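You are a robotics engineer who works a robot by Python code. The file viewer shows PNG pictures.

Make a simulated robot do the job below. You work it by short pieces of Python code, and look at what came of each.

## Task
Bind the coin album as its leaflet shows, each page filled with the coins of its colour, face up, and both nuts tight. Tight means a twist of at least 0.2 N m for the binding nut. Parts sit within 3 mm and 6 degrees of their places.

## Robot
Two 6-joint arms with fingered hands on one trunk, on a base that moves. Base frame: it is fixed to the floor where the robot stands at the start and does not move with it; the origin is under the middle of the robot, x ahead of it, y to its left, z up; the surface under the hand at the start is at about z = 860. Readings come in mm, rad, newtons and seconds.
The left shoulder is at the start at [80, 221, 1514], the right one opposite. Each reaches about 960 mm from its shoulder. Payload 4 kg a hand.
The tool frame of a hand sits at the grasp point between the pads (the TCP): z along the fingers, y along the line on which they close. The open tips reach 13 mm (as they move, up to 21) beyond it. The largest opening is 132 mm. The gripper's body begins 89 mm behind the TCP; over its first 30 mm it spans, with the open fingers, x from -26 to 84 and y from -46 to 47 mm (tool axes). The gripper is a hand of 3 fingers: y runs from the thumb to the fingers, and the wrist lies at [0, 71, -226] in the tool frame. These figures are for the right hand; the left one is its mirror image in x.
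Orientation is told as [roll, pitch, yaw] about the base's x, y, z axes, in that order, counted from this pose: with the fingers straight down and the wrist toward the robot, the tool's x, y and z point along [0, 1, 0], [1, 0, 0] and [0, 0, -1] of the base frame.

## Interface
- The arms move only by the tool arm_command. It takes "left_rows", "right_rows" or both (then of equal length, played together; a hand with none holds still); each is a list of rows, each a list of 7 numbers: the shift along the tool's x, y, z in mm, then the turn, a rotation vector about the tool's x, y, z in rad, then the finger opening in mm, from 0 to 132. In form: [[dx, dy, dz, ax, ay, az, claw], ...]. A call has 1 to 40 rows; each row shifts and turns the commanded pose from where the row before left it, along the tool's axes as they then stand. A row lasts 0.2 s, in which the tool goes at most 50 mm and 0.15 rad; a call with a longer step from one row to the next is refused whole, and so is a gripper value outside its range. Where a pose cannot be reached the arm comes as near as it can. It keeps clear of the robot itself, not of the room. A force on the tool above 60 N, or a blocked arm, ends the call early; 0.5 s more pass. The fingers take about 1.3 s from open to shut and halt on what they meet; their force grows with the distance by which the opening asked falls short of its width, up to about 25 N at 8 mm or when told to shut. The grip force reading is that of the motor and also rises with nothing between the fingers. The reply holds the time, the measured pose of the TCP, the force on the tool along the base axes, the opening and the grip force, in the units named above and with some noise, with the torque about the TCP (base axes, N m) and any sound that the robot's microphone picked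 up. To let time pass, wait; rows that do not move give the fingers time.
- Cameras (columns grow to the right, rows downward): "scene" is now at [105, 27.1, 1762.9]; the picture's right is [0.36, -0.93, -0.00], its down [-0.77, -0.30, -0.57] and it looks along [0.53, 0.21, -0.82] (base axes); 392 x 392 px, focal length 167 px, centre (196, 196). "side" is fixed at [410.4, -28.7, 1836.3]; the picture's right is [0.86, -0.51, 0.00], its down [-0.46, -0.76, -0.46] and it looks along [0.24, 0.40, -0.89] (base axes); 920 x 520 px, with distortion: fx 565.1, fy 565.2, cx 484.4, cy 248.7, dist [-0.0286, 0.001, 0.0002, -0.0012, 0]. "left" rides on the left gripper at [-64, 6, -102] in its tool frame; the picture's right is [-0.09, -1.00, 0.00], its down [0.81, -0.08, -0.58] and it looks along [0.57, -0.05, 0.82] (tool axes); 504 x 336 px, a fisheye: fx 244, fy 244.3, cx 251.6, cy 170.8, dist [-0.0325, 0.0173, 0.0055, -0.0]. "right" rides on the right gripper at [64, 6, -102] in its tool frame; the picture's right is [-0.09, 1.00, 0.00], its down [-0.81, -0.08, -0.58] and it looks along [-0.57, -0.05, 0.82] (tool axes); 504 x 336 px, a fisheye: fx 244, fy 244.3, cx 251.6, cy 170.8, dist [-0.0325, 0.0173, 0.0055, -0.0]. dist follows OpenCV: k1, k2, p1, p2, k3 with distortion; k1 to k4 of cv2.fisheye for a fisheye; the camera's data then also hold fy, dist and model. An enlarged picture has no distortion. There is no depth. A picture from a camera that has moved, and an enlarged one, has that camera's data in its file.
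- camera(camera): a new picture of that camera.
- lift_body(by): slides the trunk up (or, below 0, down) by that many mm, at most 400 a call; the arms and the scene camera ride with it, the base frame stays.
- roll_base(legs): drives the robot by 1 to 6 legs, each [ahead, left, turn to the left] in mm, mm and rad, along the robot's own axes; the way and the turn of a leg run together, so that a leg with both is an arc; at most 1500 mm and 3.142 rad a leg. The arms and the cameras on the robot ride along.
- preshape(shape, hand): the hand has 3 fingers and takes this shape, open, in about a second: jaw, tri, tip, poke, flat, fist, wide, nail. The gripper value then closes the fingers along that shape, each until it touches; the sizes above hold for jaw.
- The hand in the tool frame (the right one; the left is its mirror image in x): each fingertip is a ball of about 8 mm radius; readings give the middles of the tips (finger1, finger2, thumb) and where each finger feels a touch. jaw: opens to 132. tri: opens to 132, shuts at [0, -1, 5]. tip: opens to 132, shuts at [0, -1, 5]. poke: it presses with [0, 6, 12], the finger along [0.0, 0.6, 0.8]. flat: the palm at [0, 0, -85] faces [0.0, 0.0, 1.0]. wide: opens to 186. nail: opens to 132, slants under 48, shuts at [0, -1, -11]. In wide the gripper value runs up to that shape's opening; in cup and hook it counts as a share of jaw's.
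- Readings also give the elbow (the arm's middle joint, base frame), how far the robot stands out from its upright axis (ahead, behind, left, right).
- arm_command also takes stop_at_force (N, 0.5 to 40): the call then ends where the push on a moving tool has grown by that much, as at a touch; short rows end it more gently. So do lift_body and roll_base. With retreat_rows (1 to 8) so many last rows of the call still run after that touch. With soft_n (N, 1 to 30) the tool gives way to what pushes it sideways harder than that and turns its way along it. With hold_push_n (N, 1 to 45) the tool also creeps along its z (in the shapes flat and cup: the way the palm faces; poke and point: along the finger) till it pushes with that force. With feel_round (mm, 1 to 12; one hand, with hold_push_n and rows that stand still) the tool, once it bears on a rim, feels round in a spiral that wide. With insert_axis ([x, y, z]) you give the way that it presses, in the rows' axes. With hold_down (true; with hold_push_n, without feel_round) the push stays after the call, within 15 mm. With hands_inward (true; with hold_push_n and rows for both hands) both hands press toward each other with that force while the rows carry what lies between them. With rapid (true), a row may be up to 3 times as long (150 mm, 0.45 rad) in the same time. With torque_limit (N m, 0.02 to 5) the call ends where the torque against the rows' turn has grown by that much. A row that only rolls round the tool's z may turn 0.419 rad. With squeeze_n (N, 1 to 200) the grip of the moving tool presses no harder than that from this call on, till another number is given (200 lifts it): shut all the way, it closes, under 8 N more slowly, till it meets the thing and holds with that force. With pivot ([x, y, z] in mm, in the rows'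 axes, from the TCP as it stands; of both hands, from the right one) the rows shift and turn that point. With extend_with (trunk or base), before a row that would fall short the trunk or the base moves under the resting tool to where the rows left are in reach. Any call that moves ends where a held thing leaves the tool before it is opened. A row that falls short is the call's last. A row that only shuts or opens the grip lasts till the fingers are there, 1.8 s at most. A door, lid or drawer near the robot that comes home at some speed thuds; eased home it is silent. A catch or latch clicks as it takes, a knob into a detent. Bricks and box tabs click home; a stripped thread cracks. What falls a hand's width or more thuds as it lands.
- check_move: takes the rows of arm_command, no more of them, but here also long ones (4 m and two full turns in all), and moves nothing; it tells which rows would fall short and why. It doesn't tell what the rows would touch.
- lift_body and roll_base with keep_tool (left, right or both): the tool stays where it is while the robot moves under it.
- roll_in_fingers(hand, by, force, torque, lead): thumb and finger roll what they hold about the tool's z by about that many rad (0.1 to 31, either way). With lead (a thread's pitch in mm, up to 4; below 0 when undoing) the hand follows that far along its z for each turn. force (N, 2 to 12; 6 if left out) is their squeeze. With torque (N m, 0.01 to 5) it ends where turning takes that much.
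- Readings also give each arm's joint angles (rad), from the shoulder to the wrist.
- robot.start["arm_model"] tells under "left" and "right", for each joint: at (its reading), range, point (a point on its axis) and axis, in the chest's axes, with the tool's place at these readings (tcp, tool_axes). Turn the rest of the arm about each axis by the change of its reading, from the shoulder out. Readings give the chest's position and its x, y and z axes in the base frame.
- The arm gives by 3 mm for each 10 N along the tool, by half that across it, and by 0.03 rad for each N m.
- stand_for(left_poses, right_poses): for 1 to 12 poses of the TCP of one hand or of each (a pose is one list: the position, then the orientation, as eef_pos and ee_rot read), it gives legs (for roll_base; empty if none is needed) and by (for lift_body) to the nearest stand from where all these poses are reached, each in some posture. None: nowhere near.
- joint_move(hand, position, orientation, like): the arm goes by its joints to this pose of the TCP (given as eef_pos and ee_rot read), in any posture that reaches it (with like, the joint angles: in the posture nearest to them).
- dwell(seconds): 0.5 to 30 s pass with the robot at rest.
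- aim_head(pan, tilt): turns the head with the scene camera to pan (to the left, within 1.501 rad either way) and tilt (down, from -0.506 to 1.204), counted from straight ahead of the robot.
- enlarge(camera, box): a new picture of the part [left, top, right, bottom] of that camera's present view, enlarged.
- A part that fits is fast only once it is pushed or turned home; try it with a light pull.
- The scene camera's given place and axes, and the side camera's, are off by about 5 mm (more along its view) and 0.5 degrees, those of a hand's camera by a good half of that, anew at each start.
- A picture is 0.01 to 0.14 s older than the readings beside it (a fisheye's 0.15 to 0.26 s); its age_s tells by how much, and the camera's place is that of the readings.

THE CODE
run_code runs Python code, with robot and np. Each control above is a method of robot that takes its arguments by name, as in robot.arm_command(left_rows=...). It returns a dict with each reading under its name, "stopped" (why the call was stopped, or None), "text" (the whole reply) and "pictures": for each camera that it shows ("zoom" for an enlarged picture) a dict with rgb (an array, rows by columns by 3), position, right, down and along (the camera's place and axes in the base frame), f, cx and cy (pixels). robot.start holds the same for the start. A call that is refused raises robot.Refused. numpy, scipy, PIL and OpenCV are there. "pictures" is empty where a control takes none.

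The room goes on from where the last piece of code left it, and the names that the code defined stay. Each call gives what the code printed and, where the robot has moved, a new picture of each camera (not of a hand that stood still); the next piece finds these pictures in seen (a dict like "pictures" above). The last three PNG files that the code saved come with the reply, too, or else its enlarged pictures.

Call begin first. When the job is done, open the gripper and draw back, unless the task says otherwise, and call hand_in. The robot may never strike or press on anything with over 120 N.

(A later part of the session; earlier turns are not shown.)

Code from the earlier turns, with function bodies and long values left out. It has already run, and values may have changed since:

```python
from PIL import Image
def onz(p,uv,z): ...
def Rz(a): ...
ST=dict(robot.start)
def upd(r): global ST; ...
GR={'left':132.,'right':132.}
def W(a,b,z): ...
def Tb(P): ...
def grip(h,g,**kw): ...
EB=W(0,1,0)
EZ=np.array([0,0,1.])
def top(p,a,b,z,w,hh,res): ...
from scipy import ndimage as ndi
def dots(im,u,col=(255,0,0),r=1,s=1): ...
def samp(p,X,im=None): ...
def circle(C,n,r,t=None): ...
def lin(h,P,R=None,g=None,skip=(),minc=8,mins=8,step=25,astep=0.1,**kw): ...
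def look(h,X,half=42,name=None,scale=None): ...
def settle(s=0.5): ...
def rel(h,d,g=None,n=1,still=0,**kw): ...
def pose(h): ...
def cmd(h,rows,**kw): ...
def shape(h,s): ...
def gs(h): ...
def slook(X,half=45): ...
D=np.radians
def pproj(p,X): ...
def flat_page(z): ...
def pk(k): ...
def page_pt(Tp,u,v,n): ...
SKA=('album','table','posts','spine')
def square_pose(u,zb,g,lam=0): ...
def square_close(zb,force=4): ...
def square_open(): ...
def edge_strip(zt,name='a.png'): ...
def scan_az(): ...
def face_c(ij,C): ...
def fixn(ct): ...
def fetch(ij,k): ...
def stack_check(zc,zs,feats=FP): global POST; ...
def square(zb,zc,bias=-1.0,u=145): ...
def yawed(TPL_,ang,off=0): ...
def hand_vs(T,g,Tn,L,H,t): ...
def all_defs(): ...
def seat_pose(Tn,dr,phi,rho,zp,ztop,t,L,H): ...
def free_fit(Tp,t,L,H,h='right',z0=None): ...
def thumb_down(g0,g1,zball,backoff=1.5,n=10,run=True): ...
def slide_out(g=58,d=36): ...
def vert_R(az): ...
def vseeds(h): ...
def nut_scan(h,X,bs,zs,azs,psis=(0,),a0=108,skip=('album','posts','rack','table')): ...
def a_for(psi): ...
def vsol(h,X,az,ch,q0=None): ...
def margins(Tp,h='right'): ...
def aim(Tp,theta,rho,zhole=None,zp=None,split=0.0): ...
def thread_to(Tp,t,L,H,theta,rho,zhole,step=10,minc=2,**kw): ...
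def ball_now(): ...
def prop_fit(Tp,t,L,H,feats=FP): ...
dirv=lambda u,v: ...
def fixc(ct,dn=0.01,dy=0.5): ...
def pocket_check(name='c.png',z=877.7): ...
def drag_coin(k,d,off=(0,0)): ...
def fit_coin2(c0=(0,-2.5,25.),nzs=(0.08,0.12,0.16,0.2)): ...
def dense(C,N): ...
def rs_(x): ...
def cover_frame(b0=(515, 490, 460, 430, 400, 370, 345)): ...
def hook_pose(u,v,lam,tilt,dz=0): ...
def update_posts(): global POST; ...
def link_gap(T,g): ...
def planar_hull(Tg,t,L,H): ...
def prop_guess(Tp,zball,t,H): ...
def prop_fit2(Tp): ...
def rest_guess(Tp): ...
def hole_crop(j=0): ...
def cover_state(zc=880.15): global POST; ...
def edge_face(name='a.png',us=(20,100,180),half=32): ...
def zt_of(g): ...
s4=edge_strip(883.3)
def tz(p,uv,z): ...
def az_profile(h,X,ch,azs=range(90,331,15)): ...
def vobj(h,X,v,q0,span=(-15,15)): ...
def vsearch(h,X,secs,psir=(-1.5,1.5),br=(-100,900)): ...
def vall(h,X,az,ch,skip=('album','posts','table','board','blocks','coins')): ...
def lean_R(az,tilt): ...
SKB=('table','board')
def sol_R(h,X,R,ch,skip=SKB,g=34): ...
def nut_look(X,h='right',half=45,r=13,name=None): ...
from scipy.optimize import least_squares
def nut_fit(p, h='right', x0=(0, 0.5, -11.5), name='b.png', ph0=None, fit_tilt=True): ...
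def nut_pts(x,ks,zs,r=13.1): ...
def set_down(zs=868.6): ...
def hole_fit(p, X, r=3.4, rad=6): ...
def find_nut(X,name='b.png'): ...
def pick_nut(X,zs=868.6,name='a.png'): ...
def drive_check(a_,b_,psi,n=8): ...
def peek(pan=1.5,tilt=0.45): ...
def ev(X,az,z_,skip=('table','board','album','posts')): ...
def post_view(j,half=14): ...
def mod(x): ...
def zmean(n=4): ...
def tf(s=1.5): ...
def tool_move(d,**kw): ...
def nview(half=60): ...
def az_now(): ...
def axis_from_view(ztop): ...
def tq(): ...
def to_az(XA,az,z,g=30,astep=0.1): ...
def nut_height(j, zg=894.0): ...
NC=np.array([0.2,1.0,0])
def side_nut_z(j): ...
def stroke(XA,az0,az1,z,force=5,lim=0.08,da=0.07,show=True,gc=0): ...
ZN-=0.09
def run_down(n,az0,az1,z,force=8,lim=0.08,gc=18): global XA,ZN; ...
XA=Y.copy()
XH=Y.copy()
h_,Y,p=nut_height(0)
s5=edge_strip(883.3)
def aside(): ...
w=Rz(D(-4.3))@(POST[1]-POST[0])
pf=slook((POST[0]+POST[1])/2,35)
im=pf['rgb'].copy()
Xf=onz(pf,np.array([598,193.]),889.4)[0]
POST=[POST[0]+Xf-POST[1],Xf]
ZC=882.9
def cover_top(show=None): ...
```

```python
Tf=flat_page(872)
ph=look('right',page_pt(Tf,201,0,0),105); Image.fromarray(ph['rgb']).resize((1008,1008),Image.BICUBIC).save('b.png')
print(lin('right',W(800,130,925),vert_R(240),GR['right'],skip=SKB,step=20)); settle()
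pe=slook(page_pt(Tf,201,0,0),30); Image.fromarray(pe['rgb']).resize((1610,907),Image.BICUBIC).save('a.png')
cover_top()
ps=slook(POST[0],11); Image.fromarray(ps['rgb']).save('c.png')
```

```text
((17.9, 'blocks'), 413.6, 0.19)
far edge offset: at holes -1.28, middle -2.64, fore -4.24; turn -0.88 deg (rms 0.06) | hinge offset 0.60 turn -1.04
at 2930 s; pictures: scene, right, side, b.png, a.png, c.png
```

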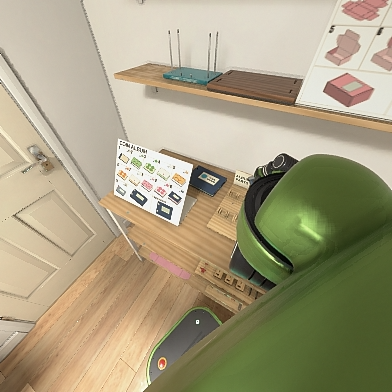

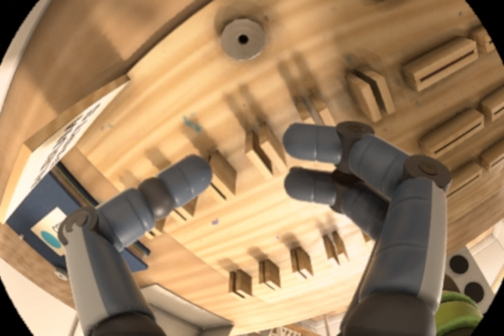

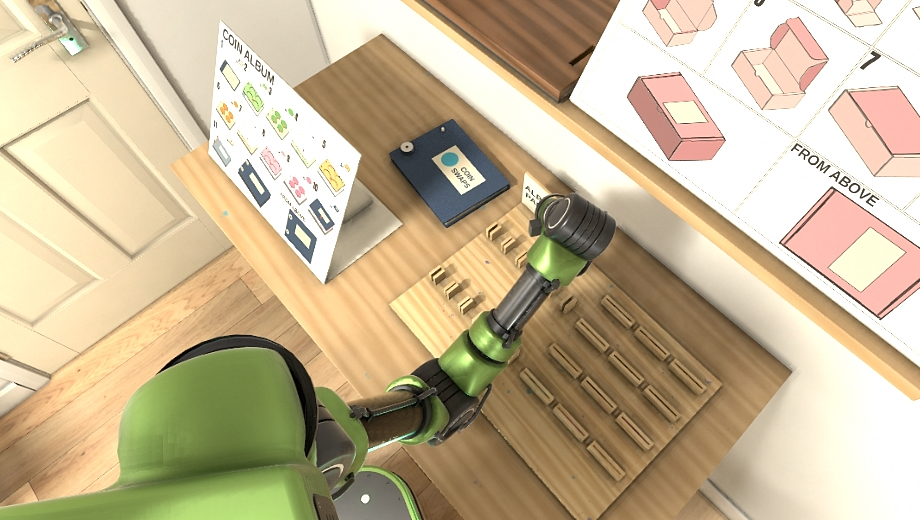

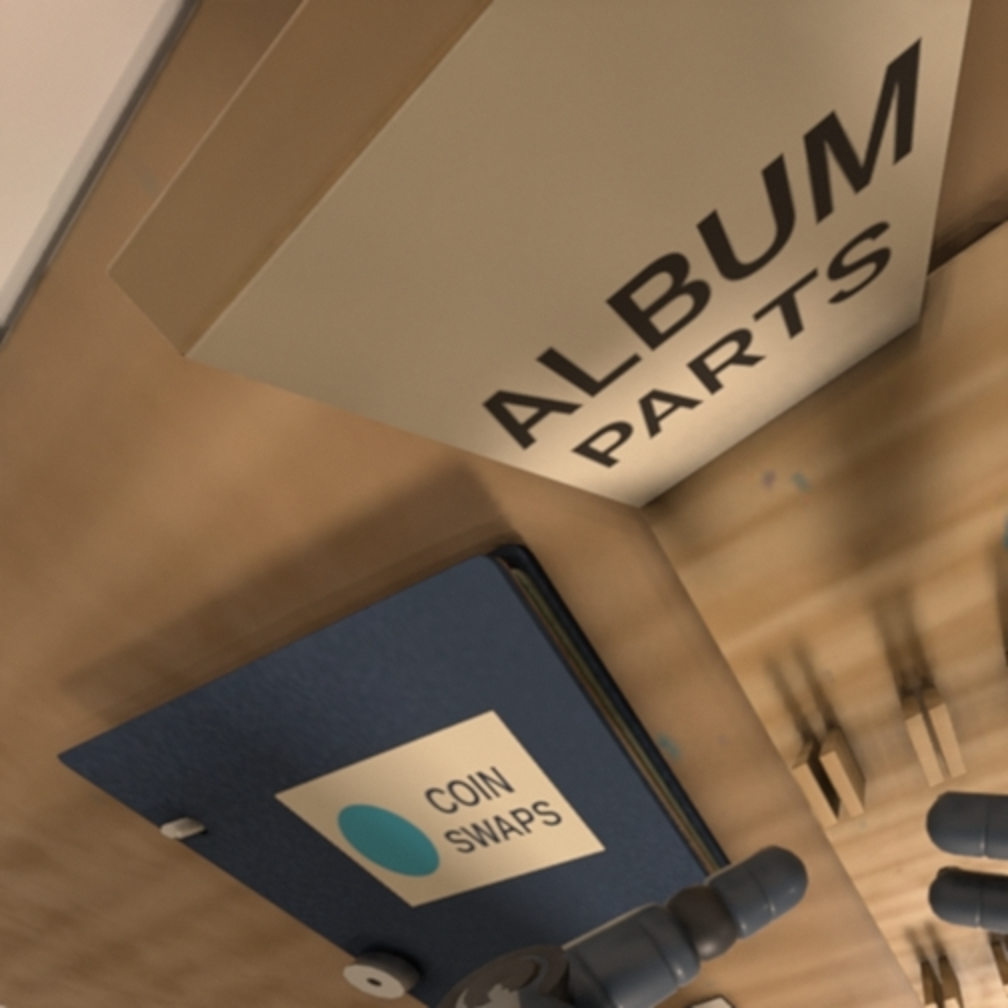

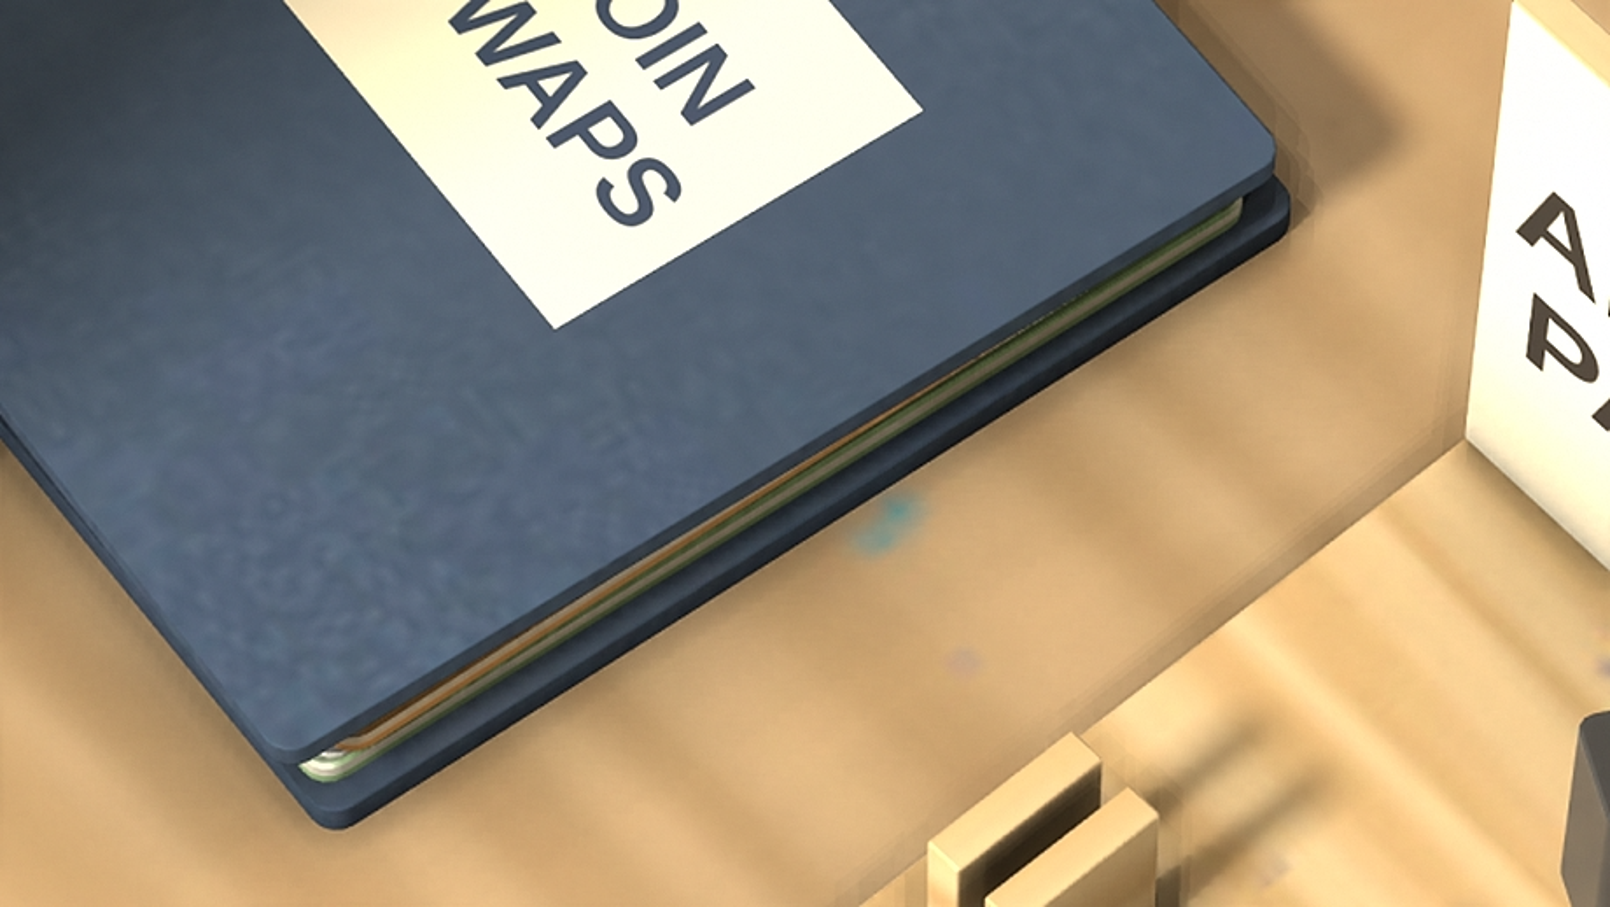

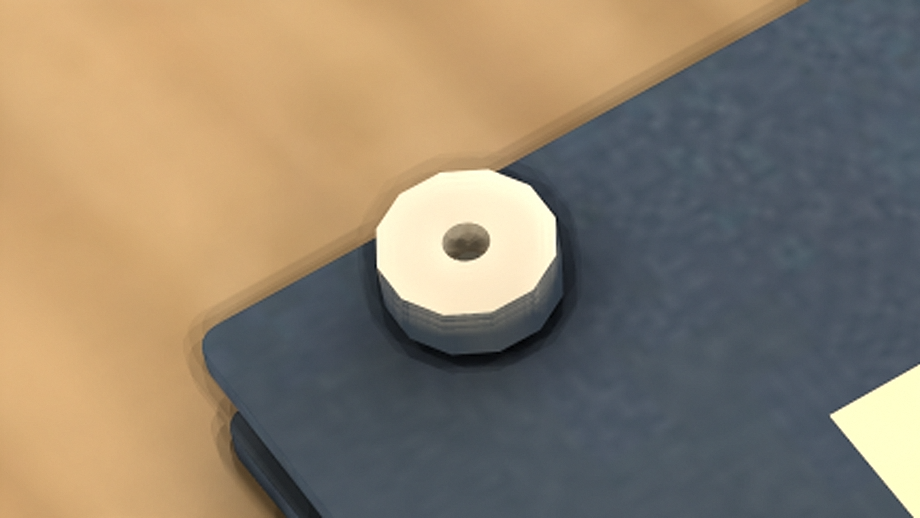

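```python
def nut_edge(j,zg=894.):
    X=np.array([*POST[j][:2],zg]); Tf=flat_page(ZC); u_,v_=Tf[1][:,0],Tf[1][:,1]; sg=-1 if j==0 else 1
    p=look('right',X+v_*sg*14,75); Y,s=hole_fit(p,X,rad=5); Y0=np.array([*Y[:2],ZC]); ds=np.arange(30,43,0.05); o=[]; us=np.arange(-6,6.1,2)
    for u in us:
        g=np.log(samp(p,np.array([[Y0+u_*(u+du)+v_*sg*d for d in ds] for du in(-0.5,0,0.5)]))[...,0]+8).mean(0); o.append(ds[np.nanargmax(ndi.gaussian_filter1d(g,4,order=1)[8:-8])+8])
    w=Y-np.array(p['position']); return float(np.median(o)),float((w@v_*sg)/w[2]),p
def nut_gap(j,az=265,offs=((-45,905),(20,905))):
    R=vert_R(az); o=[]; ims=[]
    for dx,z_ in offs:
        lin('right',np.array([*POST[j][:2],z_])+R[:,0]*dx,R,44,skip=SKA,step=15); settle(); d,k,p=nut_edge(j); o.append((d,k)); ims.append(p['rgb'])
    (d1,k1),(d2,k2)=o; dz=(d1-d2)/(k1-k2); print(np.round(o,3).tolist(),'nut top over cover %.2f'%(894+dz-ZC),'axis to edge %.2f'%(d1-k1*dz)); Image.fromarray(np.hstack(ims)).save('a.png')
print(lin('right',W(780,300,930),vert_R(255),44,skip=SKB,step=20)); print(lin('right',np.array([*POST[0][:2],930.]),vert_R(270),44,skip=SKB,step=20))
nut_gap(0,270,((-40,910),(30,910)))
```

```text
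((19.2, 'blocks'), 414.3, 0.2)
((21.0, 'posts'), 415.0, 0.26)
[[36.65, -0.19], [35.85, -0.791]] nut top over cover 12.43 axis to edge 36.90
at 2939 s; pictures: scene, right, side, a.png
```

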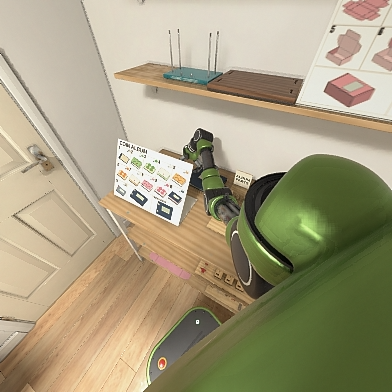

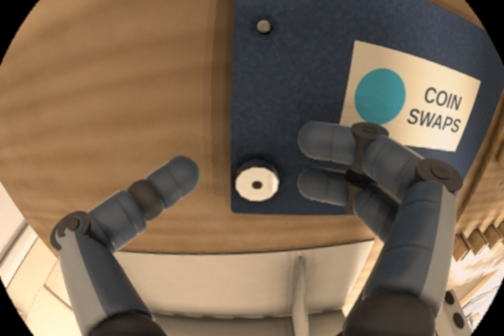

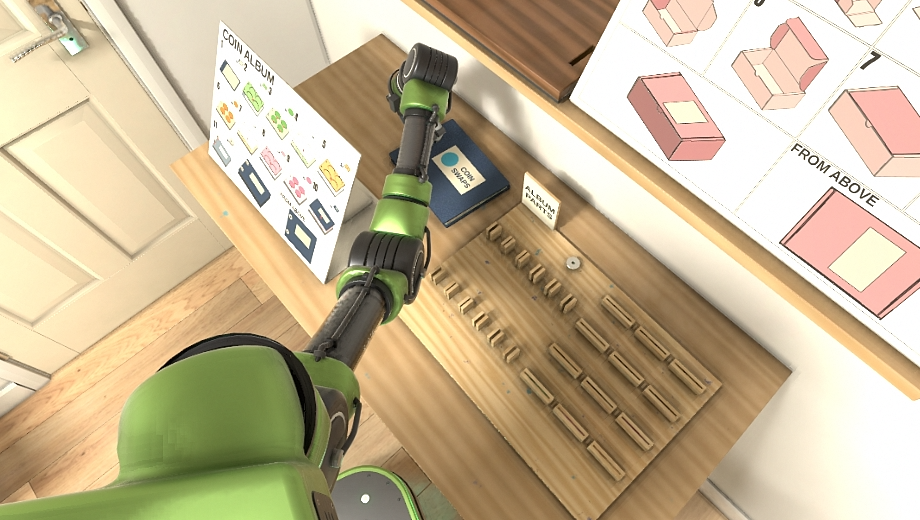

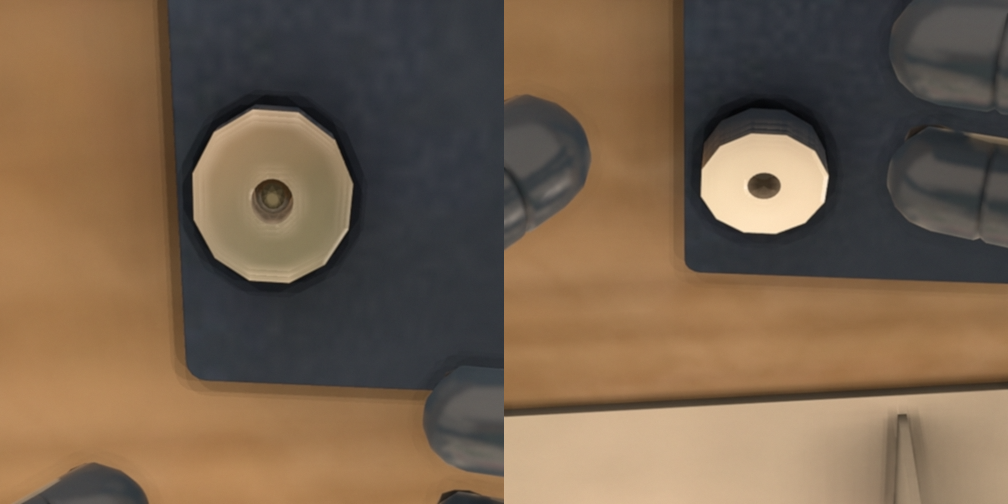

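```python
def nut_phase(zt_):
    P,R_=pose('right'); X=P+R_@NC; X[2]=zt_; p=look('right',X,52); Y,s=hole_fit(p,X,rad=4)
    g=np.log(top(p,*Tb(Y),400,400,0.08).astype(np.float32)[...,0]+10); rs=np.arange(11.3,14.6,0.04); an=np.radians(np.arange(0,360,3.)); o=[]; wt=[]
    for a_ in an:   # a_ counter-clockwise from +a, seen from above
        v=ndi.map_coordinates(g,[199.5-rs/0.08*np.cos(a_),199.5-rs/0.08*np.sin(a_)],order=1); d=ndi.gaussian_filter1d(v,2.5,order=1); o.append(rs[d.argmin()])
    o=np.array(o)
    mod=lambda x:x[0]*np.cos(np.pi/12)/np.cos((an-x[1])%(np.pi/6)-np.pi/12)+x[2]*np.cos(an)+x[3]*np.sin(an)+x[4]*np.cos(2*an)+x[5]*np.sin(2*an)
    b_=min((least_squares(lambda x:mod(x)-o,[13.3,ph,0,0,0,0],loss='cauchy',f_scale=0.06) for ph in(0,0.13,0.26,0.39)),key=lambda s:s.cost)
    return round(float(np.degrees(b_.x[1])%30),1),round(float(np.median(np.abs(b_.fun))),3),Y
def tqm(n=5):
    return np.mean([pose('right')[1].T@np.array(upd(robot.dwell(seconds=0.5))['right_wrist_torque']) for i in range(n)],0).round(3)
ZN=894.5; R=vert_R(280); lin('right',np.array([*POST[0][:2],903.])-R@NC,R,32,skip=SKA,step=15); settle()
XA,p=axis_from_view(ZN); to_az(XA,280,882.6,g=32); settle(); ph0=nut_phase(ZN); print(ph0[:2],Tb(ph0[2]),tqm())
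XA=ph0[2]; to_az(XA,280,882.6,g=32); settle()
cmd('right',[[0,0,0,0,0,0,15]]*2,squeeze_n=14); settle(1); gs('right'); print(tf(),tqm()); a=nview()['rgb']
for i in range(3):
    r=cmd('right',[[0,0,0,0,0,0.03,15]]*2,torque_limit=0.15,pivot=[*map(float,NC)]); print(az_now(),tf(0.5),tqm(3),ST['right_gripper_force'])
gs('right'); b=nview()['rgb']
cmd('right',[[0,0,0,0,0,0,32]]*2); settle(); ph1=nut_phase(ZN); print(ph1[:2],Tb(ph1[2]))
Image.fromarray(np.hstack([a,b,nview()['rgb']])).save('a.png')
```

```text
(6.1, 0.014) [786.478 518.141 894.5  ] [-0.023  0.014 -0.01 ]
w 18.5 g 7.4 tips [[11.8, 17.8, -11.0], [-11.9, 16.4, -10.4], [0.0, -16.8, -13.2]] touch [[7.0, 12.0, -5.3], [-7.7, 11.9, -6.4], [-0.5, -10.6, -11.9]] F [0.0, 0.7, 0.4]
[ 0.24 -0.14  0.07] [-0.039  0.014 -0.014]
277.0 [ 2.01  1.31 -0.08] [-0.028  0.018 -0.103] 8.7
273.5 [ 2.1   1.79 -1.64] [-0.045  0.022 -0.127] 8.0
270.1 [ 1.96  0.66 -0.21] [-0.025  0.021 -0.133] 7.7
w 17.7 g 7.7 tips [[11.8, 17.8, -11.0], [-12.3, 16.5, -11.3], [-0.1, -17.3, -12.7]] touch [[7.4, 12.2, -5.7], [-7.0, 10.8, -5.8], [1.4, -11.3, -12.3]] F [2.0, 0.1, -0.3]
(2.4, 0.013) [788.336 517.91  894.5  ]
at 2963 s; pictures: scene, right, side, a.png
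```

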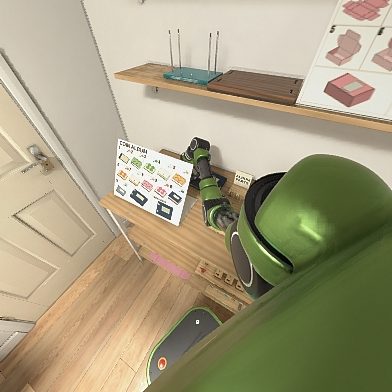

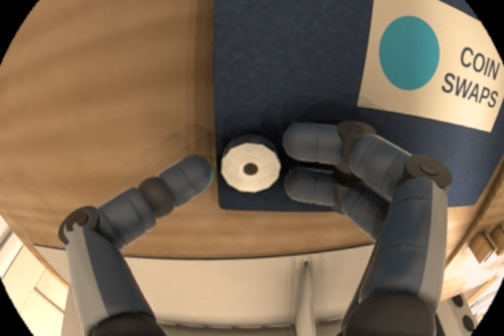

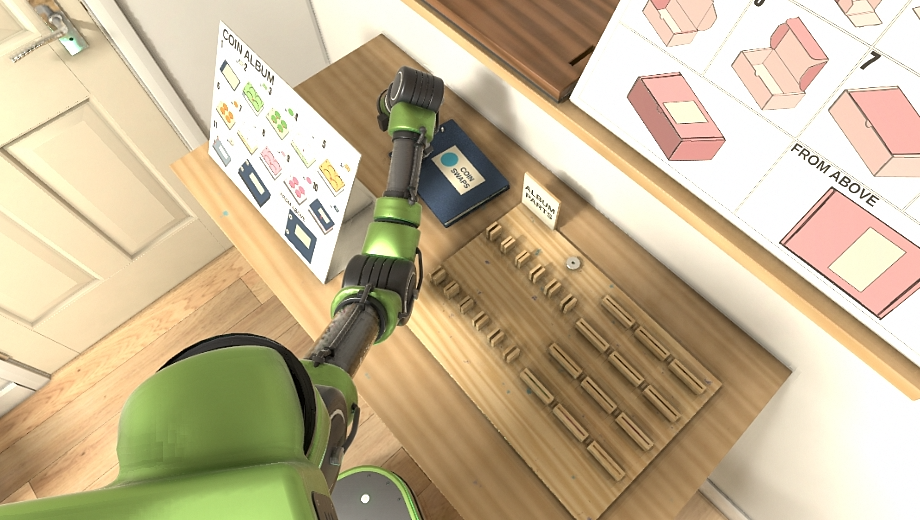

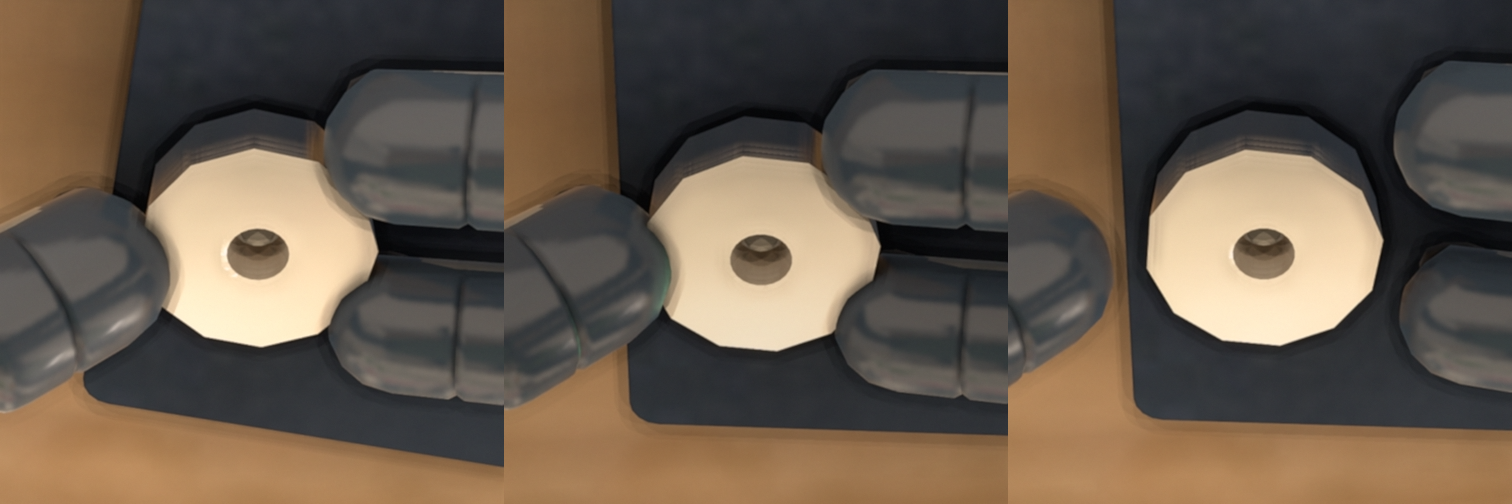

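```python
ZN=894.9
def turn(az0,az1,z,gc=15,force=14,lim=0.3,da=0.04,push=None,verbose=True):
    global XA
    ph0,e0,Y=nut_phase(ZN); XA=Y; to_az(XA,az0,z,g=32); settle(); Y=nut_phase(ZN)[2]
    if np.linalg.norm((Y-XA)[:2])>1.2: XA=(XA+2*Y)/3; to_az(XA,az0,z,g=32); settle()
    cmd('right',[[0,0,0,0,0,0,gc]]*2,squeeze_n=force); settle(1); T0=tqm(2)
    an=D(az0-az1); n=int(np.ceil(abs(an)/da))
    r=cmd('right',[[0,0,0,0,0,an/n,gc]]*n,torque_limit=lim,pivot=[*map(float,NC)]); Ti=tq(); T1=tqm(3); F=tf(0.5); w=(ST['right_width'],ST['right_gripper_force']); az=az_now()
    cmd('right',[[0,0,0,0,0,0,32]]*2); settle(); ph1,e1,Y=nut_phase(ZN)
    print('az %.0f>%.0f'%(az0,az),'T',T0[2],Ti[2],T1[2],'F',F,'w',w,'phase',ph0,ph1,'d',round((ph1-ph0)%30,1),Tb(Y)[:2].round(1),[l for l in r['text'].split('\n') if 'sound' in l or 'hear' in l]); return r['stopped']
for i in range(3): turn(257,282,882.4)
```

```text
az 257>282 T 0.05 0.13 0.09 F [-2.38  0.6  -1.45] w (18.2, 11.0) phase 2.5 4.8 d 2.3 [787.1 518.4] []
az 257>282 T 0.015 -0.01 -0.02 F [-0.   -0.19  0.2 ] w (12.2, 1.2) phase 4.9 5.4 d 0.5 [790.1 517. ] []
az 257>282 T 0.035 0.09 0.057 F [-0.56 -0.36  0.21] w (17.3, 6.6) phase 5.4 6.6 d 1.2 [790.2 517.4] []
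at 3004 s; pictures: scene, right, side, 3465_zoom.png, 3468_zoom.png, 3482_zoom.png
```

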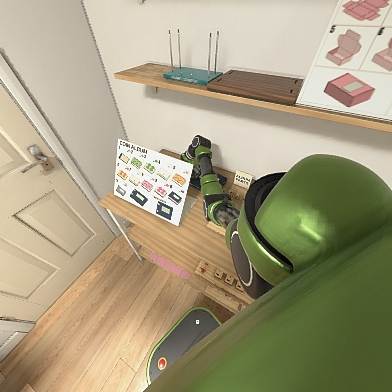

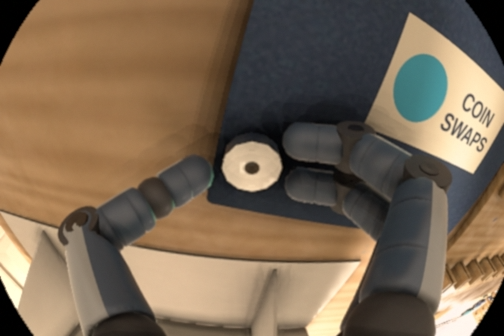

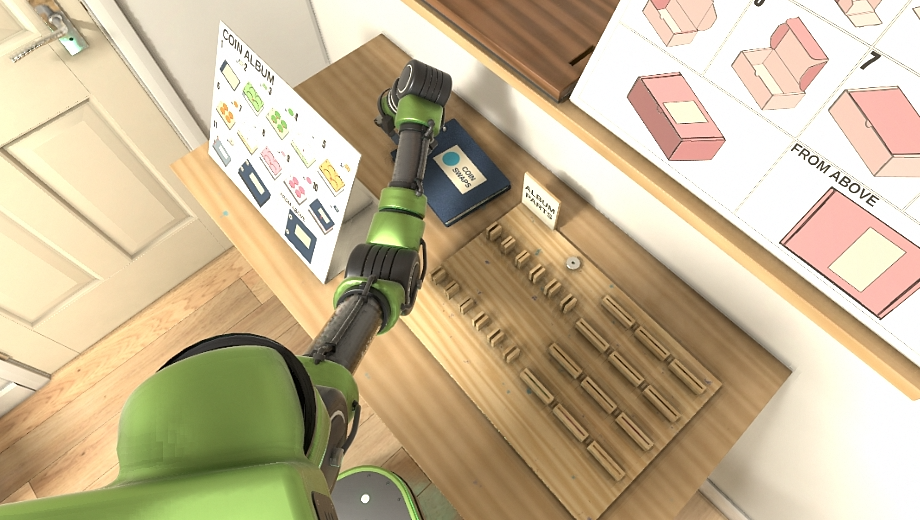

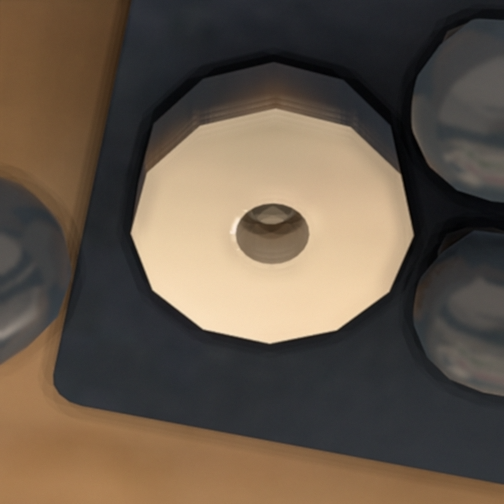

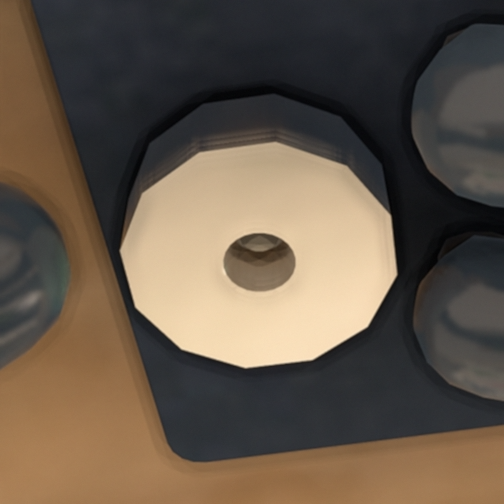

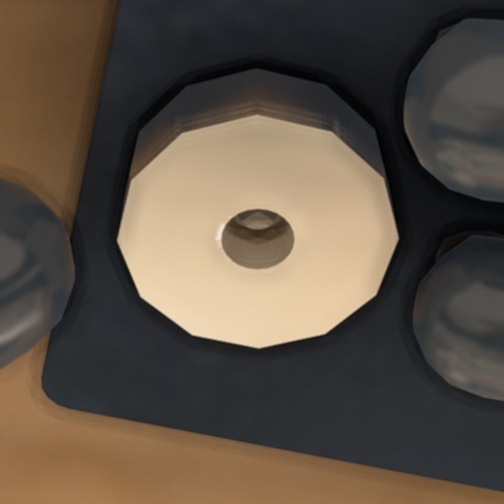

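```python
P,R=pose('right'); print(lin('right',P+[0,0,42],vert_R(268),32,skip=SKA,step=10)); shape('right','tip'); grip('right',32,squeeze_n=200); settle()
def nut_phase(zt_,X=None):
    P,R_=pose('right'); X=P+R_@NC if X is None else X.copy(); X[2]=zt_; p=look('right',X,52); Y,s=hole_fit(p,X,rad=5)
    g=np.log(top(p,*Tb(Y),400,400,0.08).astype(np.float32)[...,0]+10); rs=np.arange(11.3,14.6,0.04); an=np.radians(np.arange(0,360,3.)); o=[]
    for a_ in an:
        v=ndi.map_coordinates(g,[199.5-rs/0.08*np.cos(a_),199.5-rs/0.08*np.sin(a_)],order=1); d=ndi.gaussian_filter1d(v,2.5,order=1); o.append(rs[d.argmin()])
    o=np.array(o)
    mod=lambda x:x[0]*np.cos(np.pi/12)/np.cos((an-x[1])%(np.pi/6)-np.pi/12)+x[2]*np.cos(an)+x[3]*np.sin(an)+x[4]*np.cos(2*an)+x[5]*np.sin(2*an)
    b_=min((least_squares(lambda x:mod(x)-o,[13.3,ph,0,0,0,0],loss='cauchy',f_scale=0.06) for ph in(0,0.13,0.26,0.39)),key=lambda s:s.cost)
    return round(float(np.degrees(b_.x[1])%30),1),round(float(np.median(np.abs(b_.fun))),3),Y
ph=nut_phase(ZN); print(ph[:2],Tb(ph[2])); XA=ph[2]
to_az(XA,268,912,g=32); settle(); ph=nut_phase(ZN); print(ph[:2],Tb(ph[2])); XA=ph[2]; to_az(XA,268,903,g=30); settle()
rel('right',[0,0,-8],n=16,stop_at_force=1.5); settle(); print(Tb(zmean()),tf()); gs('right')
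Image.fromarray(nview()['rgb']).resize((1008,1008),Image.BICUBIC).save('a.png')
```

```text
((30.3, 'leaflet'), 416.4, 0.51)
(6.6, 0.015) [790.589 517.284 894.9  ]
(6.6, 0.013) [790.045 517.394 894.9  ]
[789.669 518.993 897.3  ] [-0.11  0.27 -3.95]
w 30.4 g 0.2 tips [[11.6, 23.1, 5.3], [-11.8, 23.2, 5.4], [-0.3, -25.4, 4.6]] touch [[12.7, 22.9, 14.3], [-10.8, 22.0, 14.3], None] F [0.3, 0.2, 3.9]
at 3019 s; pictures: scene, right, side, a.png
```

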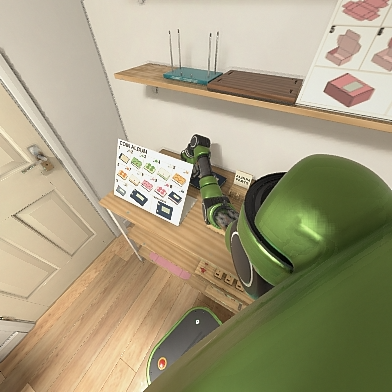

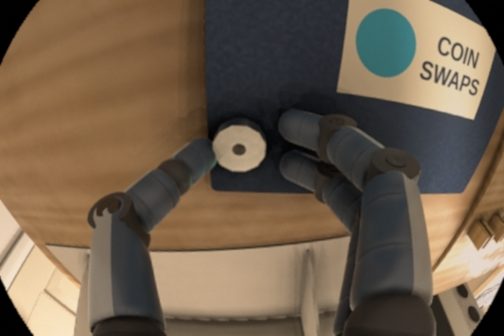

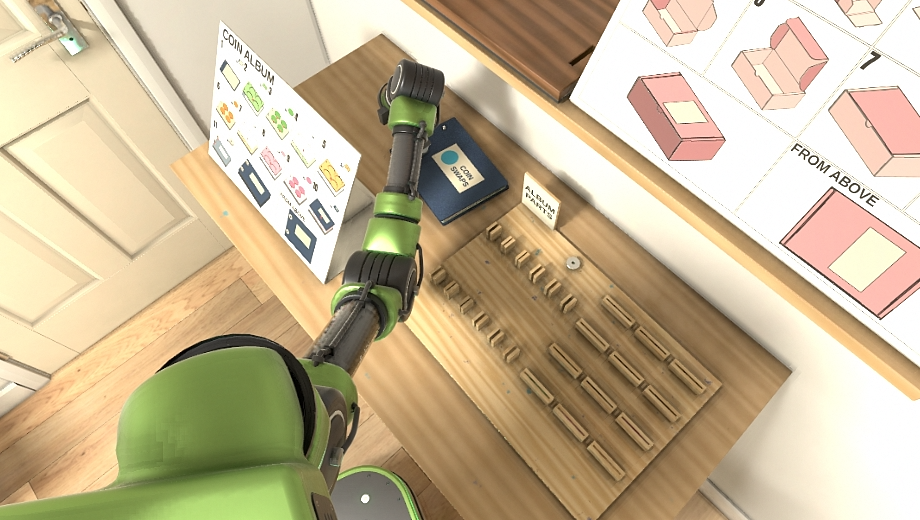

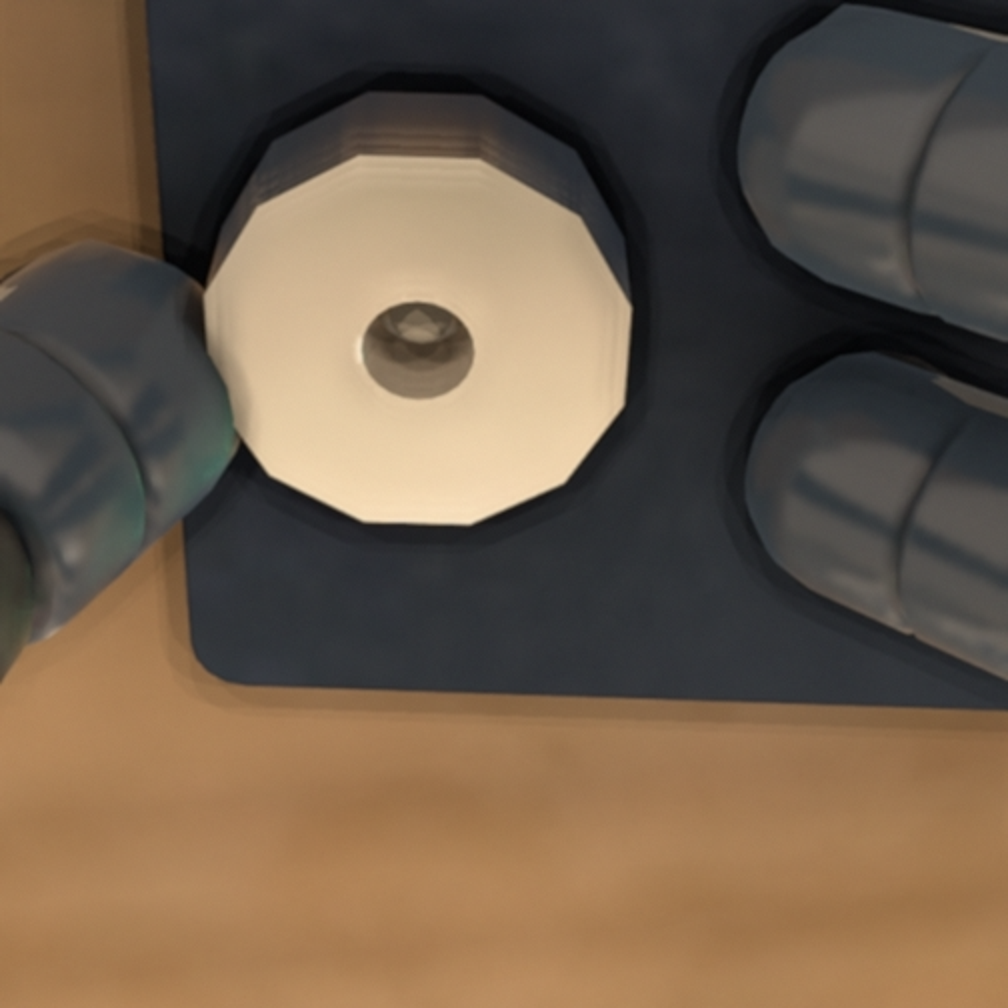

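```python
ph=nut_phase(ZN); print(ph[:2],Tb(ph[2]),ST['right_eef_pos'],az_now())
rel('right',[0,0,2.5],n=2); settle(); print(tf()); gs('right'); ph=nut_phase(ZN); print(ph[:2],Tb(ph[2]),Tb(pose('right')[0]))
```

```text
(4.9, 0.015) [793.15  523.091 894.9  ] [651.9, 684.1, 897.3] 267.7
[-0.06 -0.2  -0.04]
w 29.9 g 0.1 tips [[11.6, 23.1, 5.3], [-11.8, 23.2, 5.4], [-0.1, -23.6, 5.2]] touch None F [0.6, 0.4, 0.1]
(4.3, 0.013) [794.263 522.998 894.9  ] [789.501 518.805 898.265]
at 3022 s; pictures: scene, side, 3503_zoom.png, 3507_zoom.png
```

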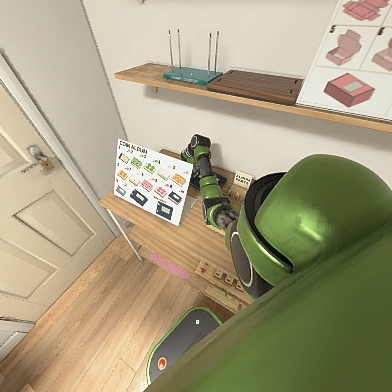

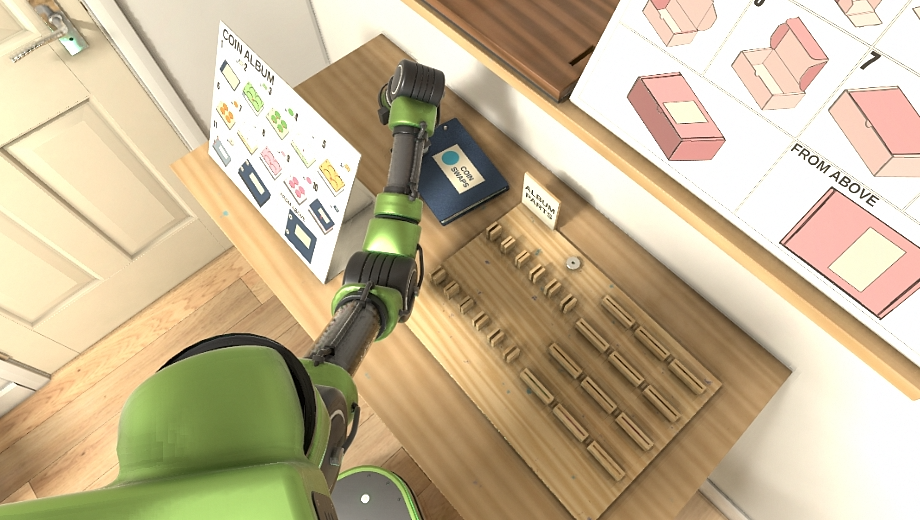

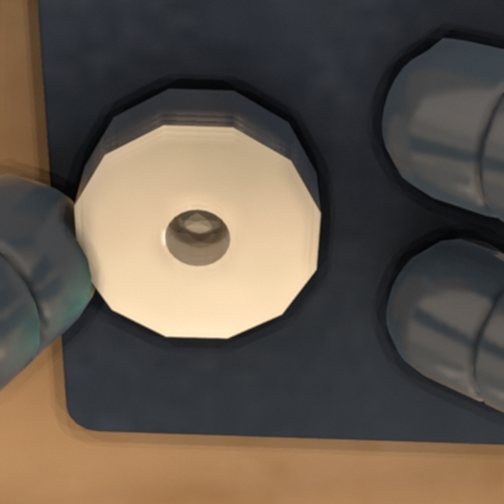

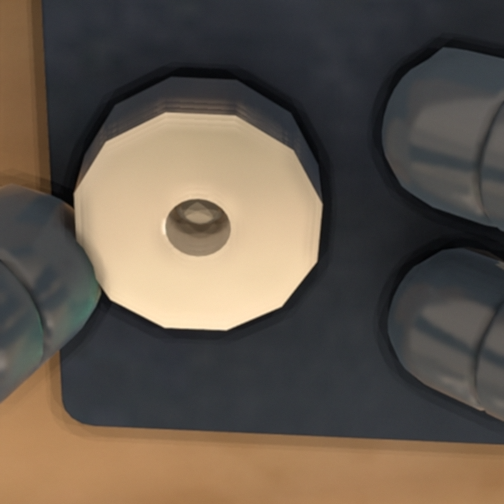

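```python
grip('right',42); rel('right',[0,0,14],n=3); settle()
Y=ph[2]
for i in range(4):
    ph=nut_phase(ZN,Y); print(ph[:2],Tb(ph[2]).round(2)); settle(3)
w=Rz(D(-2))@(POST[1]-POST[0]); POST=[np.array([*ph[2][:2],889.4])+EB*1.2,np.array([*ph[2][:2],889.4])+w+EB*1.2]
pf=slook(page_pt(flat_page(ZC),100,0,0),62); Image.fromarray(pf['rgb']).save('b.png')
```

```text
(4.3, 0.012) [794.56 522.8  894.9 ]
(4.2, 0.012) [794.56 522.7  894.9 ]
(4.2, 0.012) [794.56 522.7  894.9 ]
(4.3, 0.013) [794.56 522.7  894.9 ]
at 3036 s; pictures: scene, right, side, b.png
```

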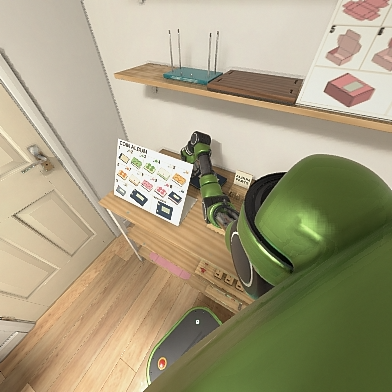

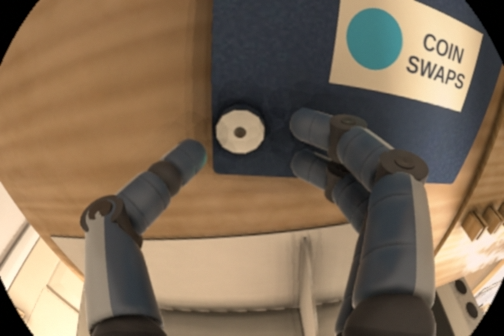

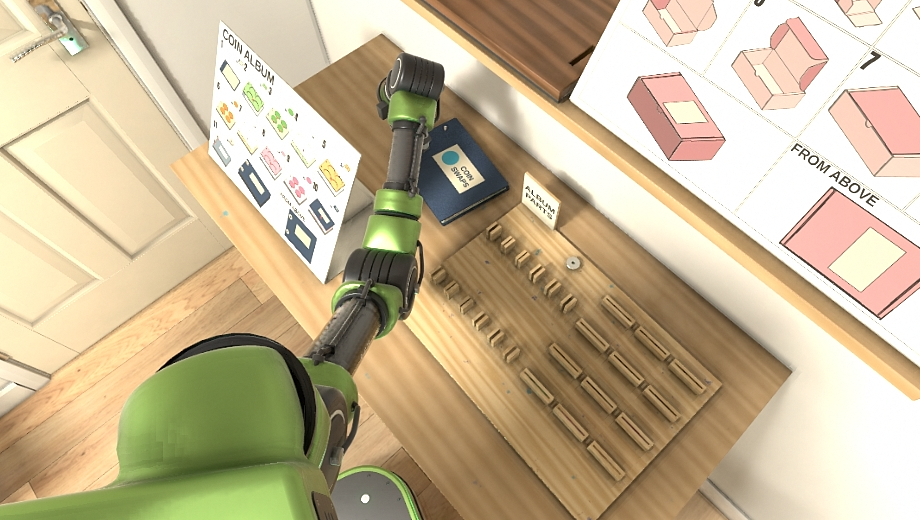

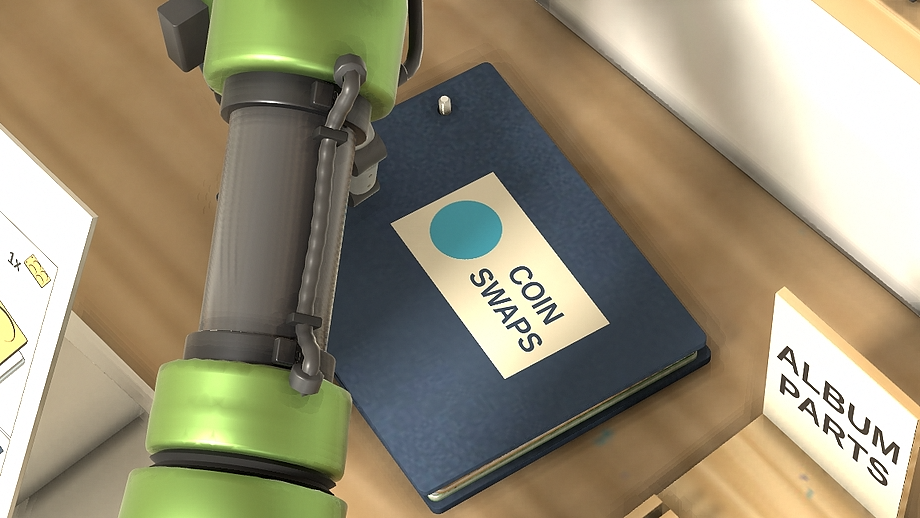

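```python
NC=np.array([0.2,1.2,0])
def turn(az0,az1,z,gc=12,force=25,lim=0.3,da=0.03,pic=None):
    global XA
    ph0,e0,Y=nut_phase(ZN,XA); XA=Y; to_az(XA,az0,z,g=33); settle(); Y=nut_phase(ZN,XA)[2]
    if np.linalg.norm((Y-XA)[:2])>1.2: XA=(XA+2*Y)/3; to_az(XA,az0,z,g=33); settle()
    cmd('right',[[0,0,0,0,0,0,g] for g in(22,17,gc,gc)],squeeze_n=force); settle(1); T0=tqm(2); gs('right'); a=nview(75)['rgb']
    an=D(az0-az1); n=int(np.ceil(abs(an)/da))
    r=cmd('right',[[0,0,0,0,0,an/n,gc]]*n,torque_limit=lim,pivot=[*map(float,NC)]); Ti=tq(); T1=tqm(3); F=tf(0.5); gs('right'); az=az_now(); b=nview(75)['rgb']
    cmd('right',[[0,0,0,0,0,0,33]]*2); settle(); ph1,e1,Y=nut_phase(ZN,XA); XA=Y
    print('az %.0f>%.0f'%(az0,az),'T',T0[2],Ti[2],T1[2],'F',F,'phase',ph0,ph1,'d',round((ph1-ph0)%30,1),Tb(Y)[:2].round(1),[l for l in r['text'].split('\n') if 'sound' in l or 'hear' in l])
    if pic: Image.fromarray(np.hstack([a,b,nview(75)['rgb']])).save(pic)
    return r['stopped']
XA=ph[2]; to_az(XA,258,910,g=36); settle()
turn(258,278,899.3,pic='a.png')
```

```text
w 17.3 g 16.4 tips [[11.8, 12.0, 3.7], [-11.8, 13.3, 3.4], [-0.1, -10.3, 0.9]] touch [[9.2, 9.8, 10.8], [-8.2, 11.6, 10.4], [-0.6, -12.5, 10.1]] F [-0.1, -1.7, 6.8]
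w 17.6 g 17.6 tips [[11.6, 15.1, 4.1], [-11.5, 12.1, 3.8], [-0.1, -10.3, 0.9]] touch [[7.3, 13.2, 12.7], [-6.6, 9.6, 12.8], [2.7, -11.5, 10.4]] F [-3.2, -1.9, 6.2]
az 258>278 T 0.05 0.11 0.116 F [-2.5   1.03 -6.8 ] phase 4.2 4.5 d 0.3 [796.3 523.6] []
at 3050 s; pictures: scene, right, side, a.png
```

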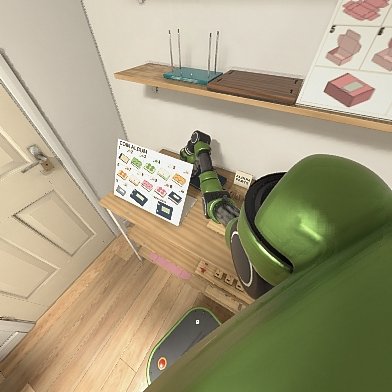

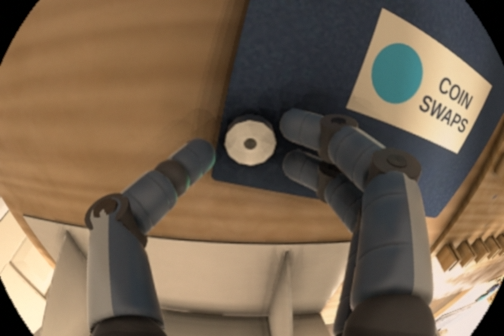

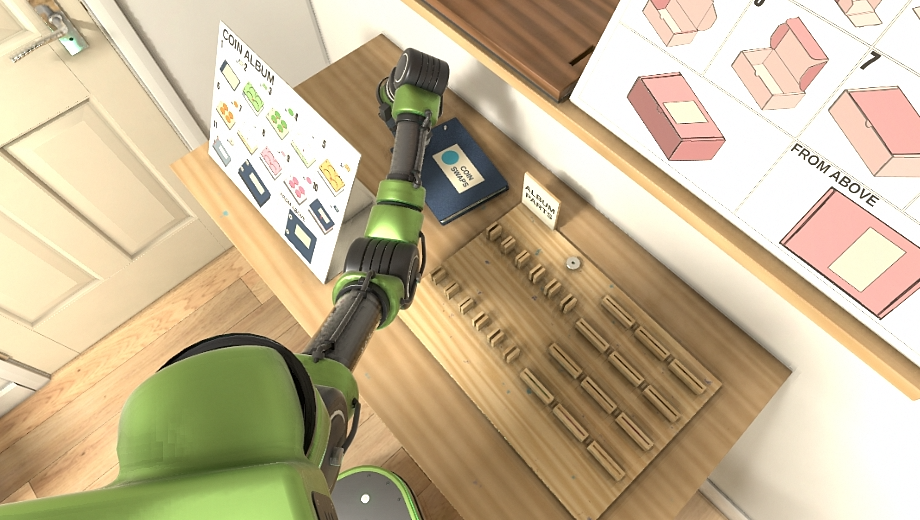

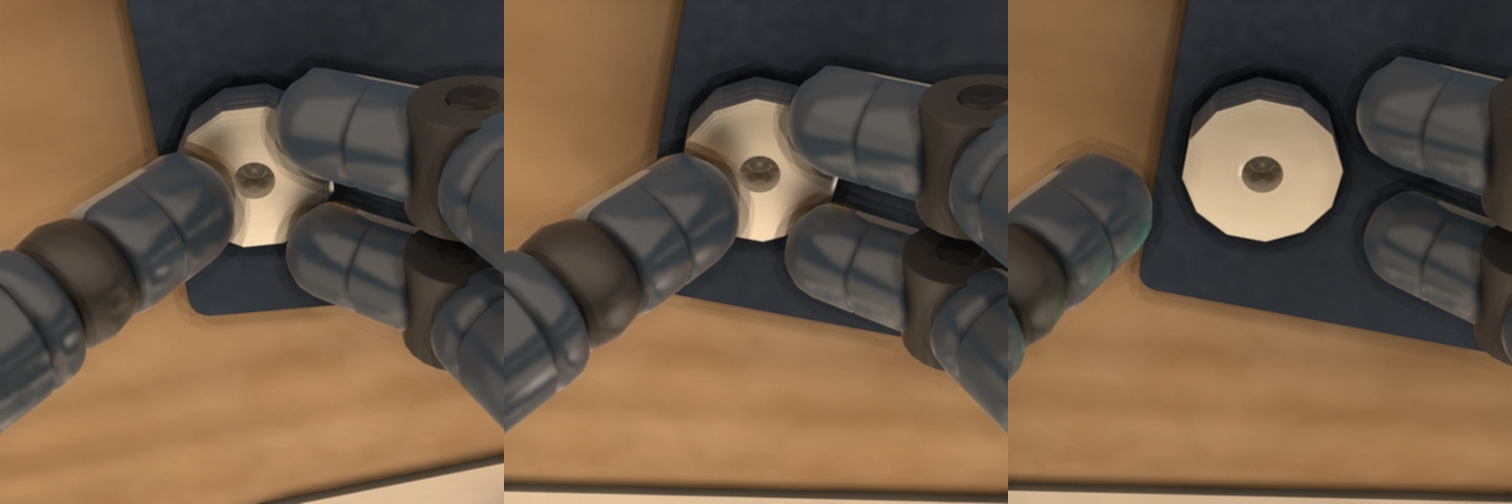

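```python
P,R=pose('right'); print(lin('right',P+[0,0,22],vert_R(260),33,skip=SKA,step=10)); shape('right','nail'); grip('right',34,squeeze_n=200); settle()
ph=nut_phase(ZN,XA); XA=ph[2]; NC=np.array([0.2,1.0,0]); to_az(XA,258,895,g=34); settle()
turn(256,276,881.0,pic='a.png')
```

```text
((24.7, 'leaflet'), 416.1, 0.51)
w 16.0 g 11.6 tips [[11.8, 14.5, -12.3], [-11.8, 16.2, -12.2], [0.7, -14.3, -12.6]] touch [[8.6, 10.8, -12.5], [-10.2, 12.2, -12.8], [-2.0, -11.0, -13.0]] F [-0.5, -0.2, -0.3]
w 11.1 g 0.7 tips [[12.3, 12.8, -11.4], [-12.5, 14.4, -11.1], [-0.7, -14.4, -12.3]] touch [None, [-9.0, 11.4, -10.6], [-1.1, -10.8, -10.7]] F [-0.3, 0.3, 0.8]
az 256>276 T 0.04 -0.01 -0.01 F [ 0.06 -0.58 -0.65] phase 4.4 28.8 d 24.4 [796.8 523.1] []
at 3070 s; pictures: scene, right, side, a.png
```

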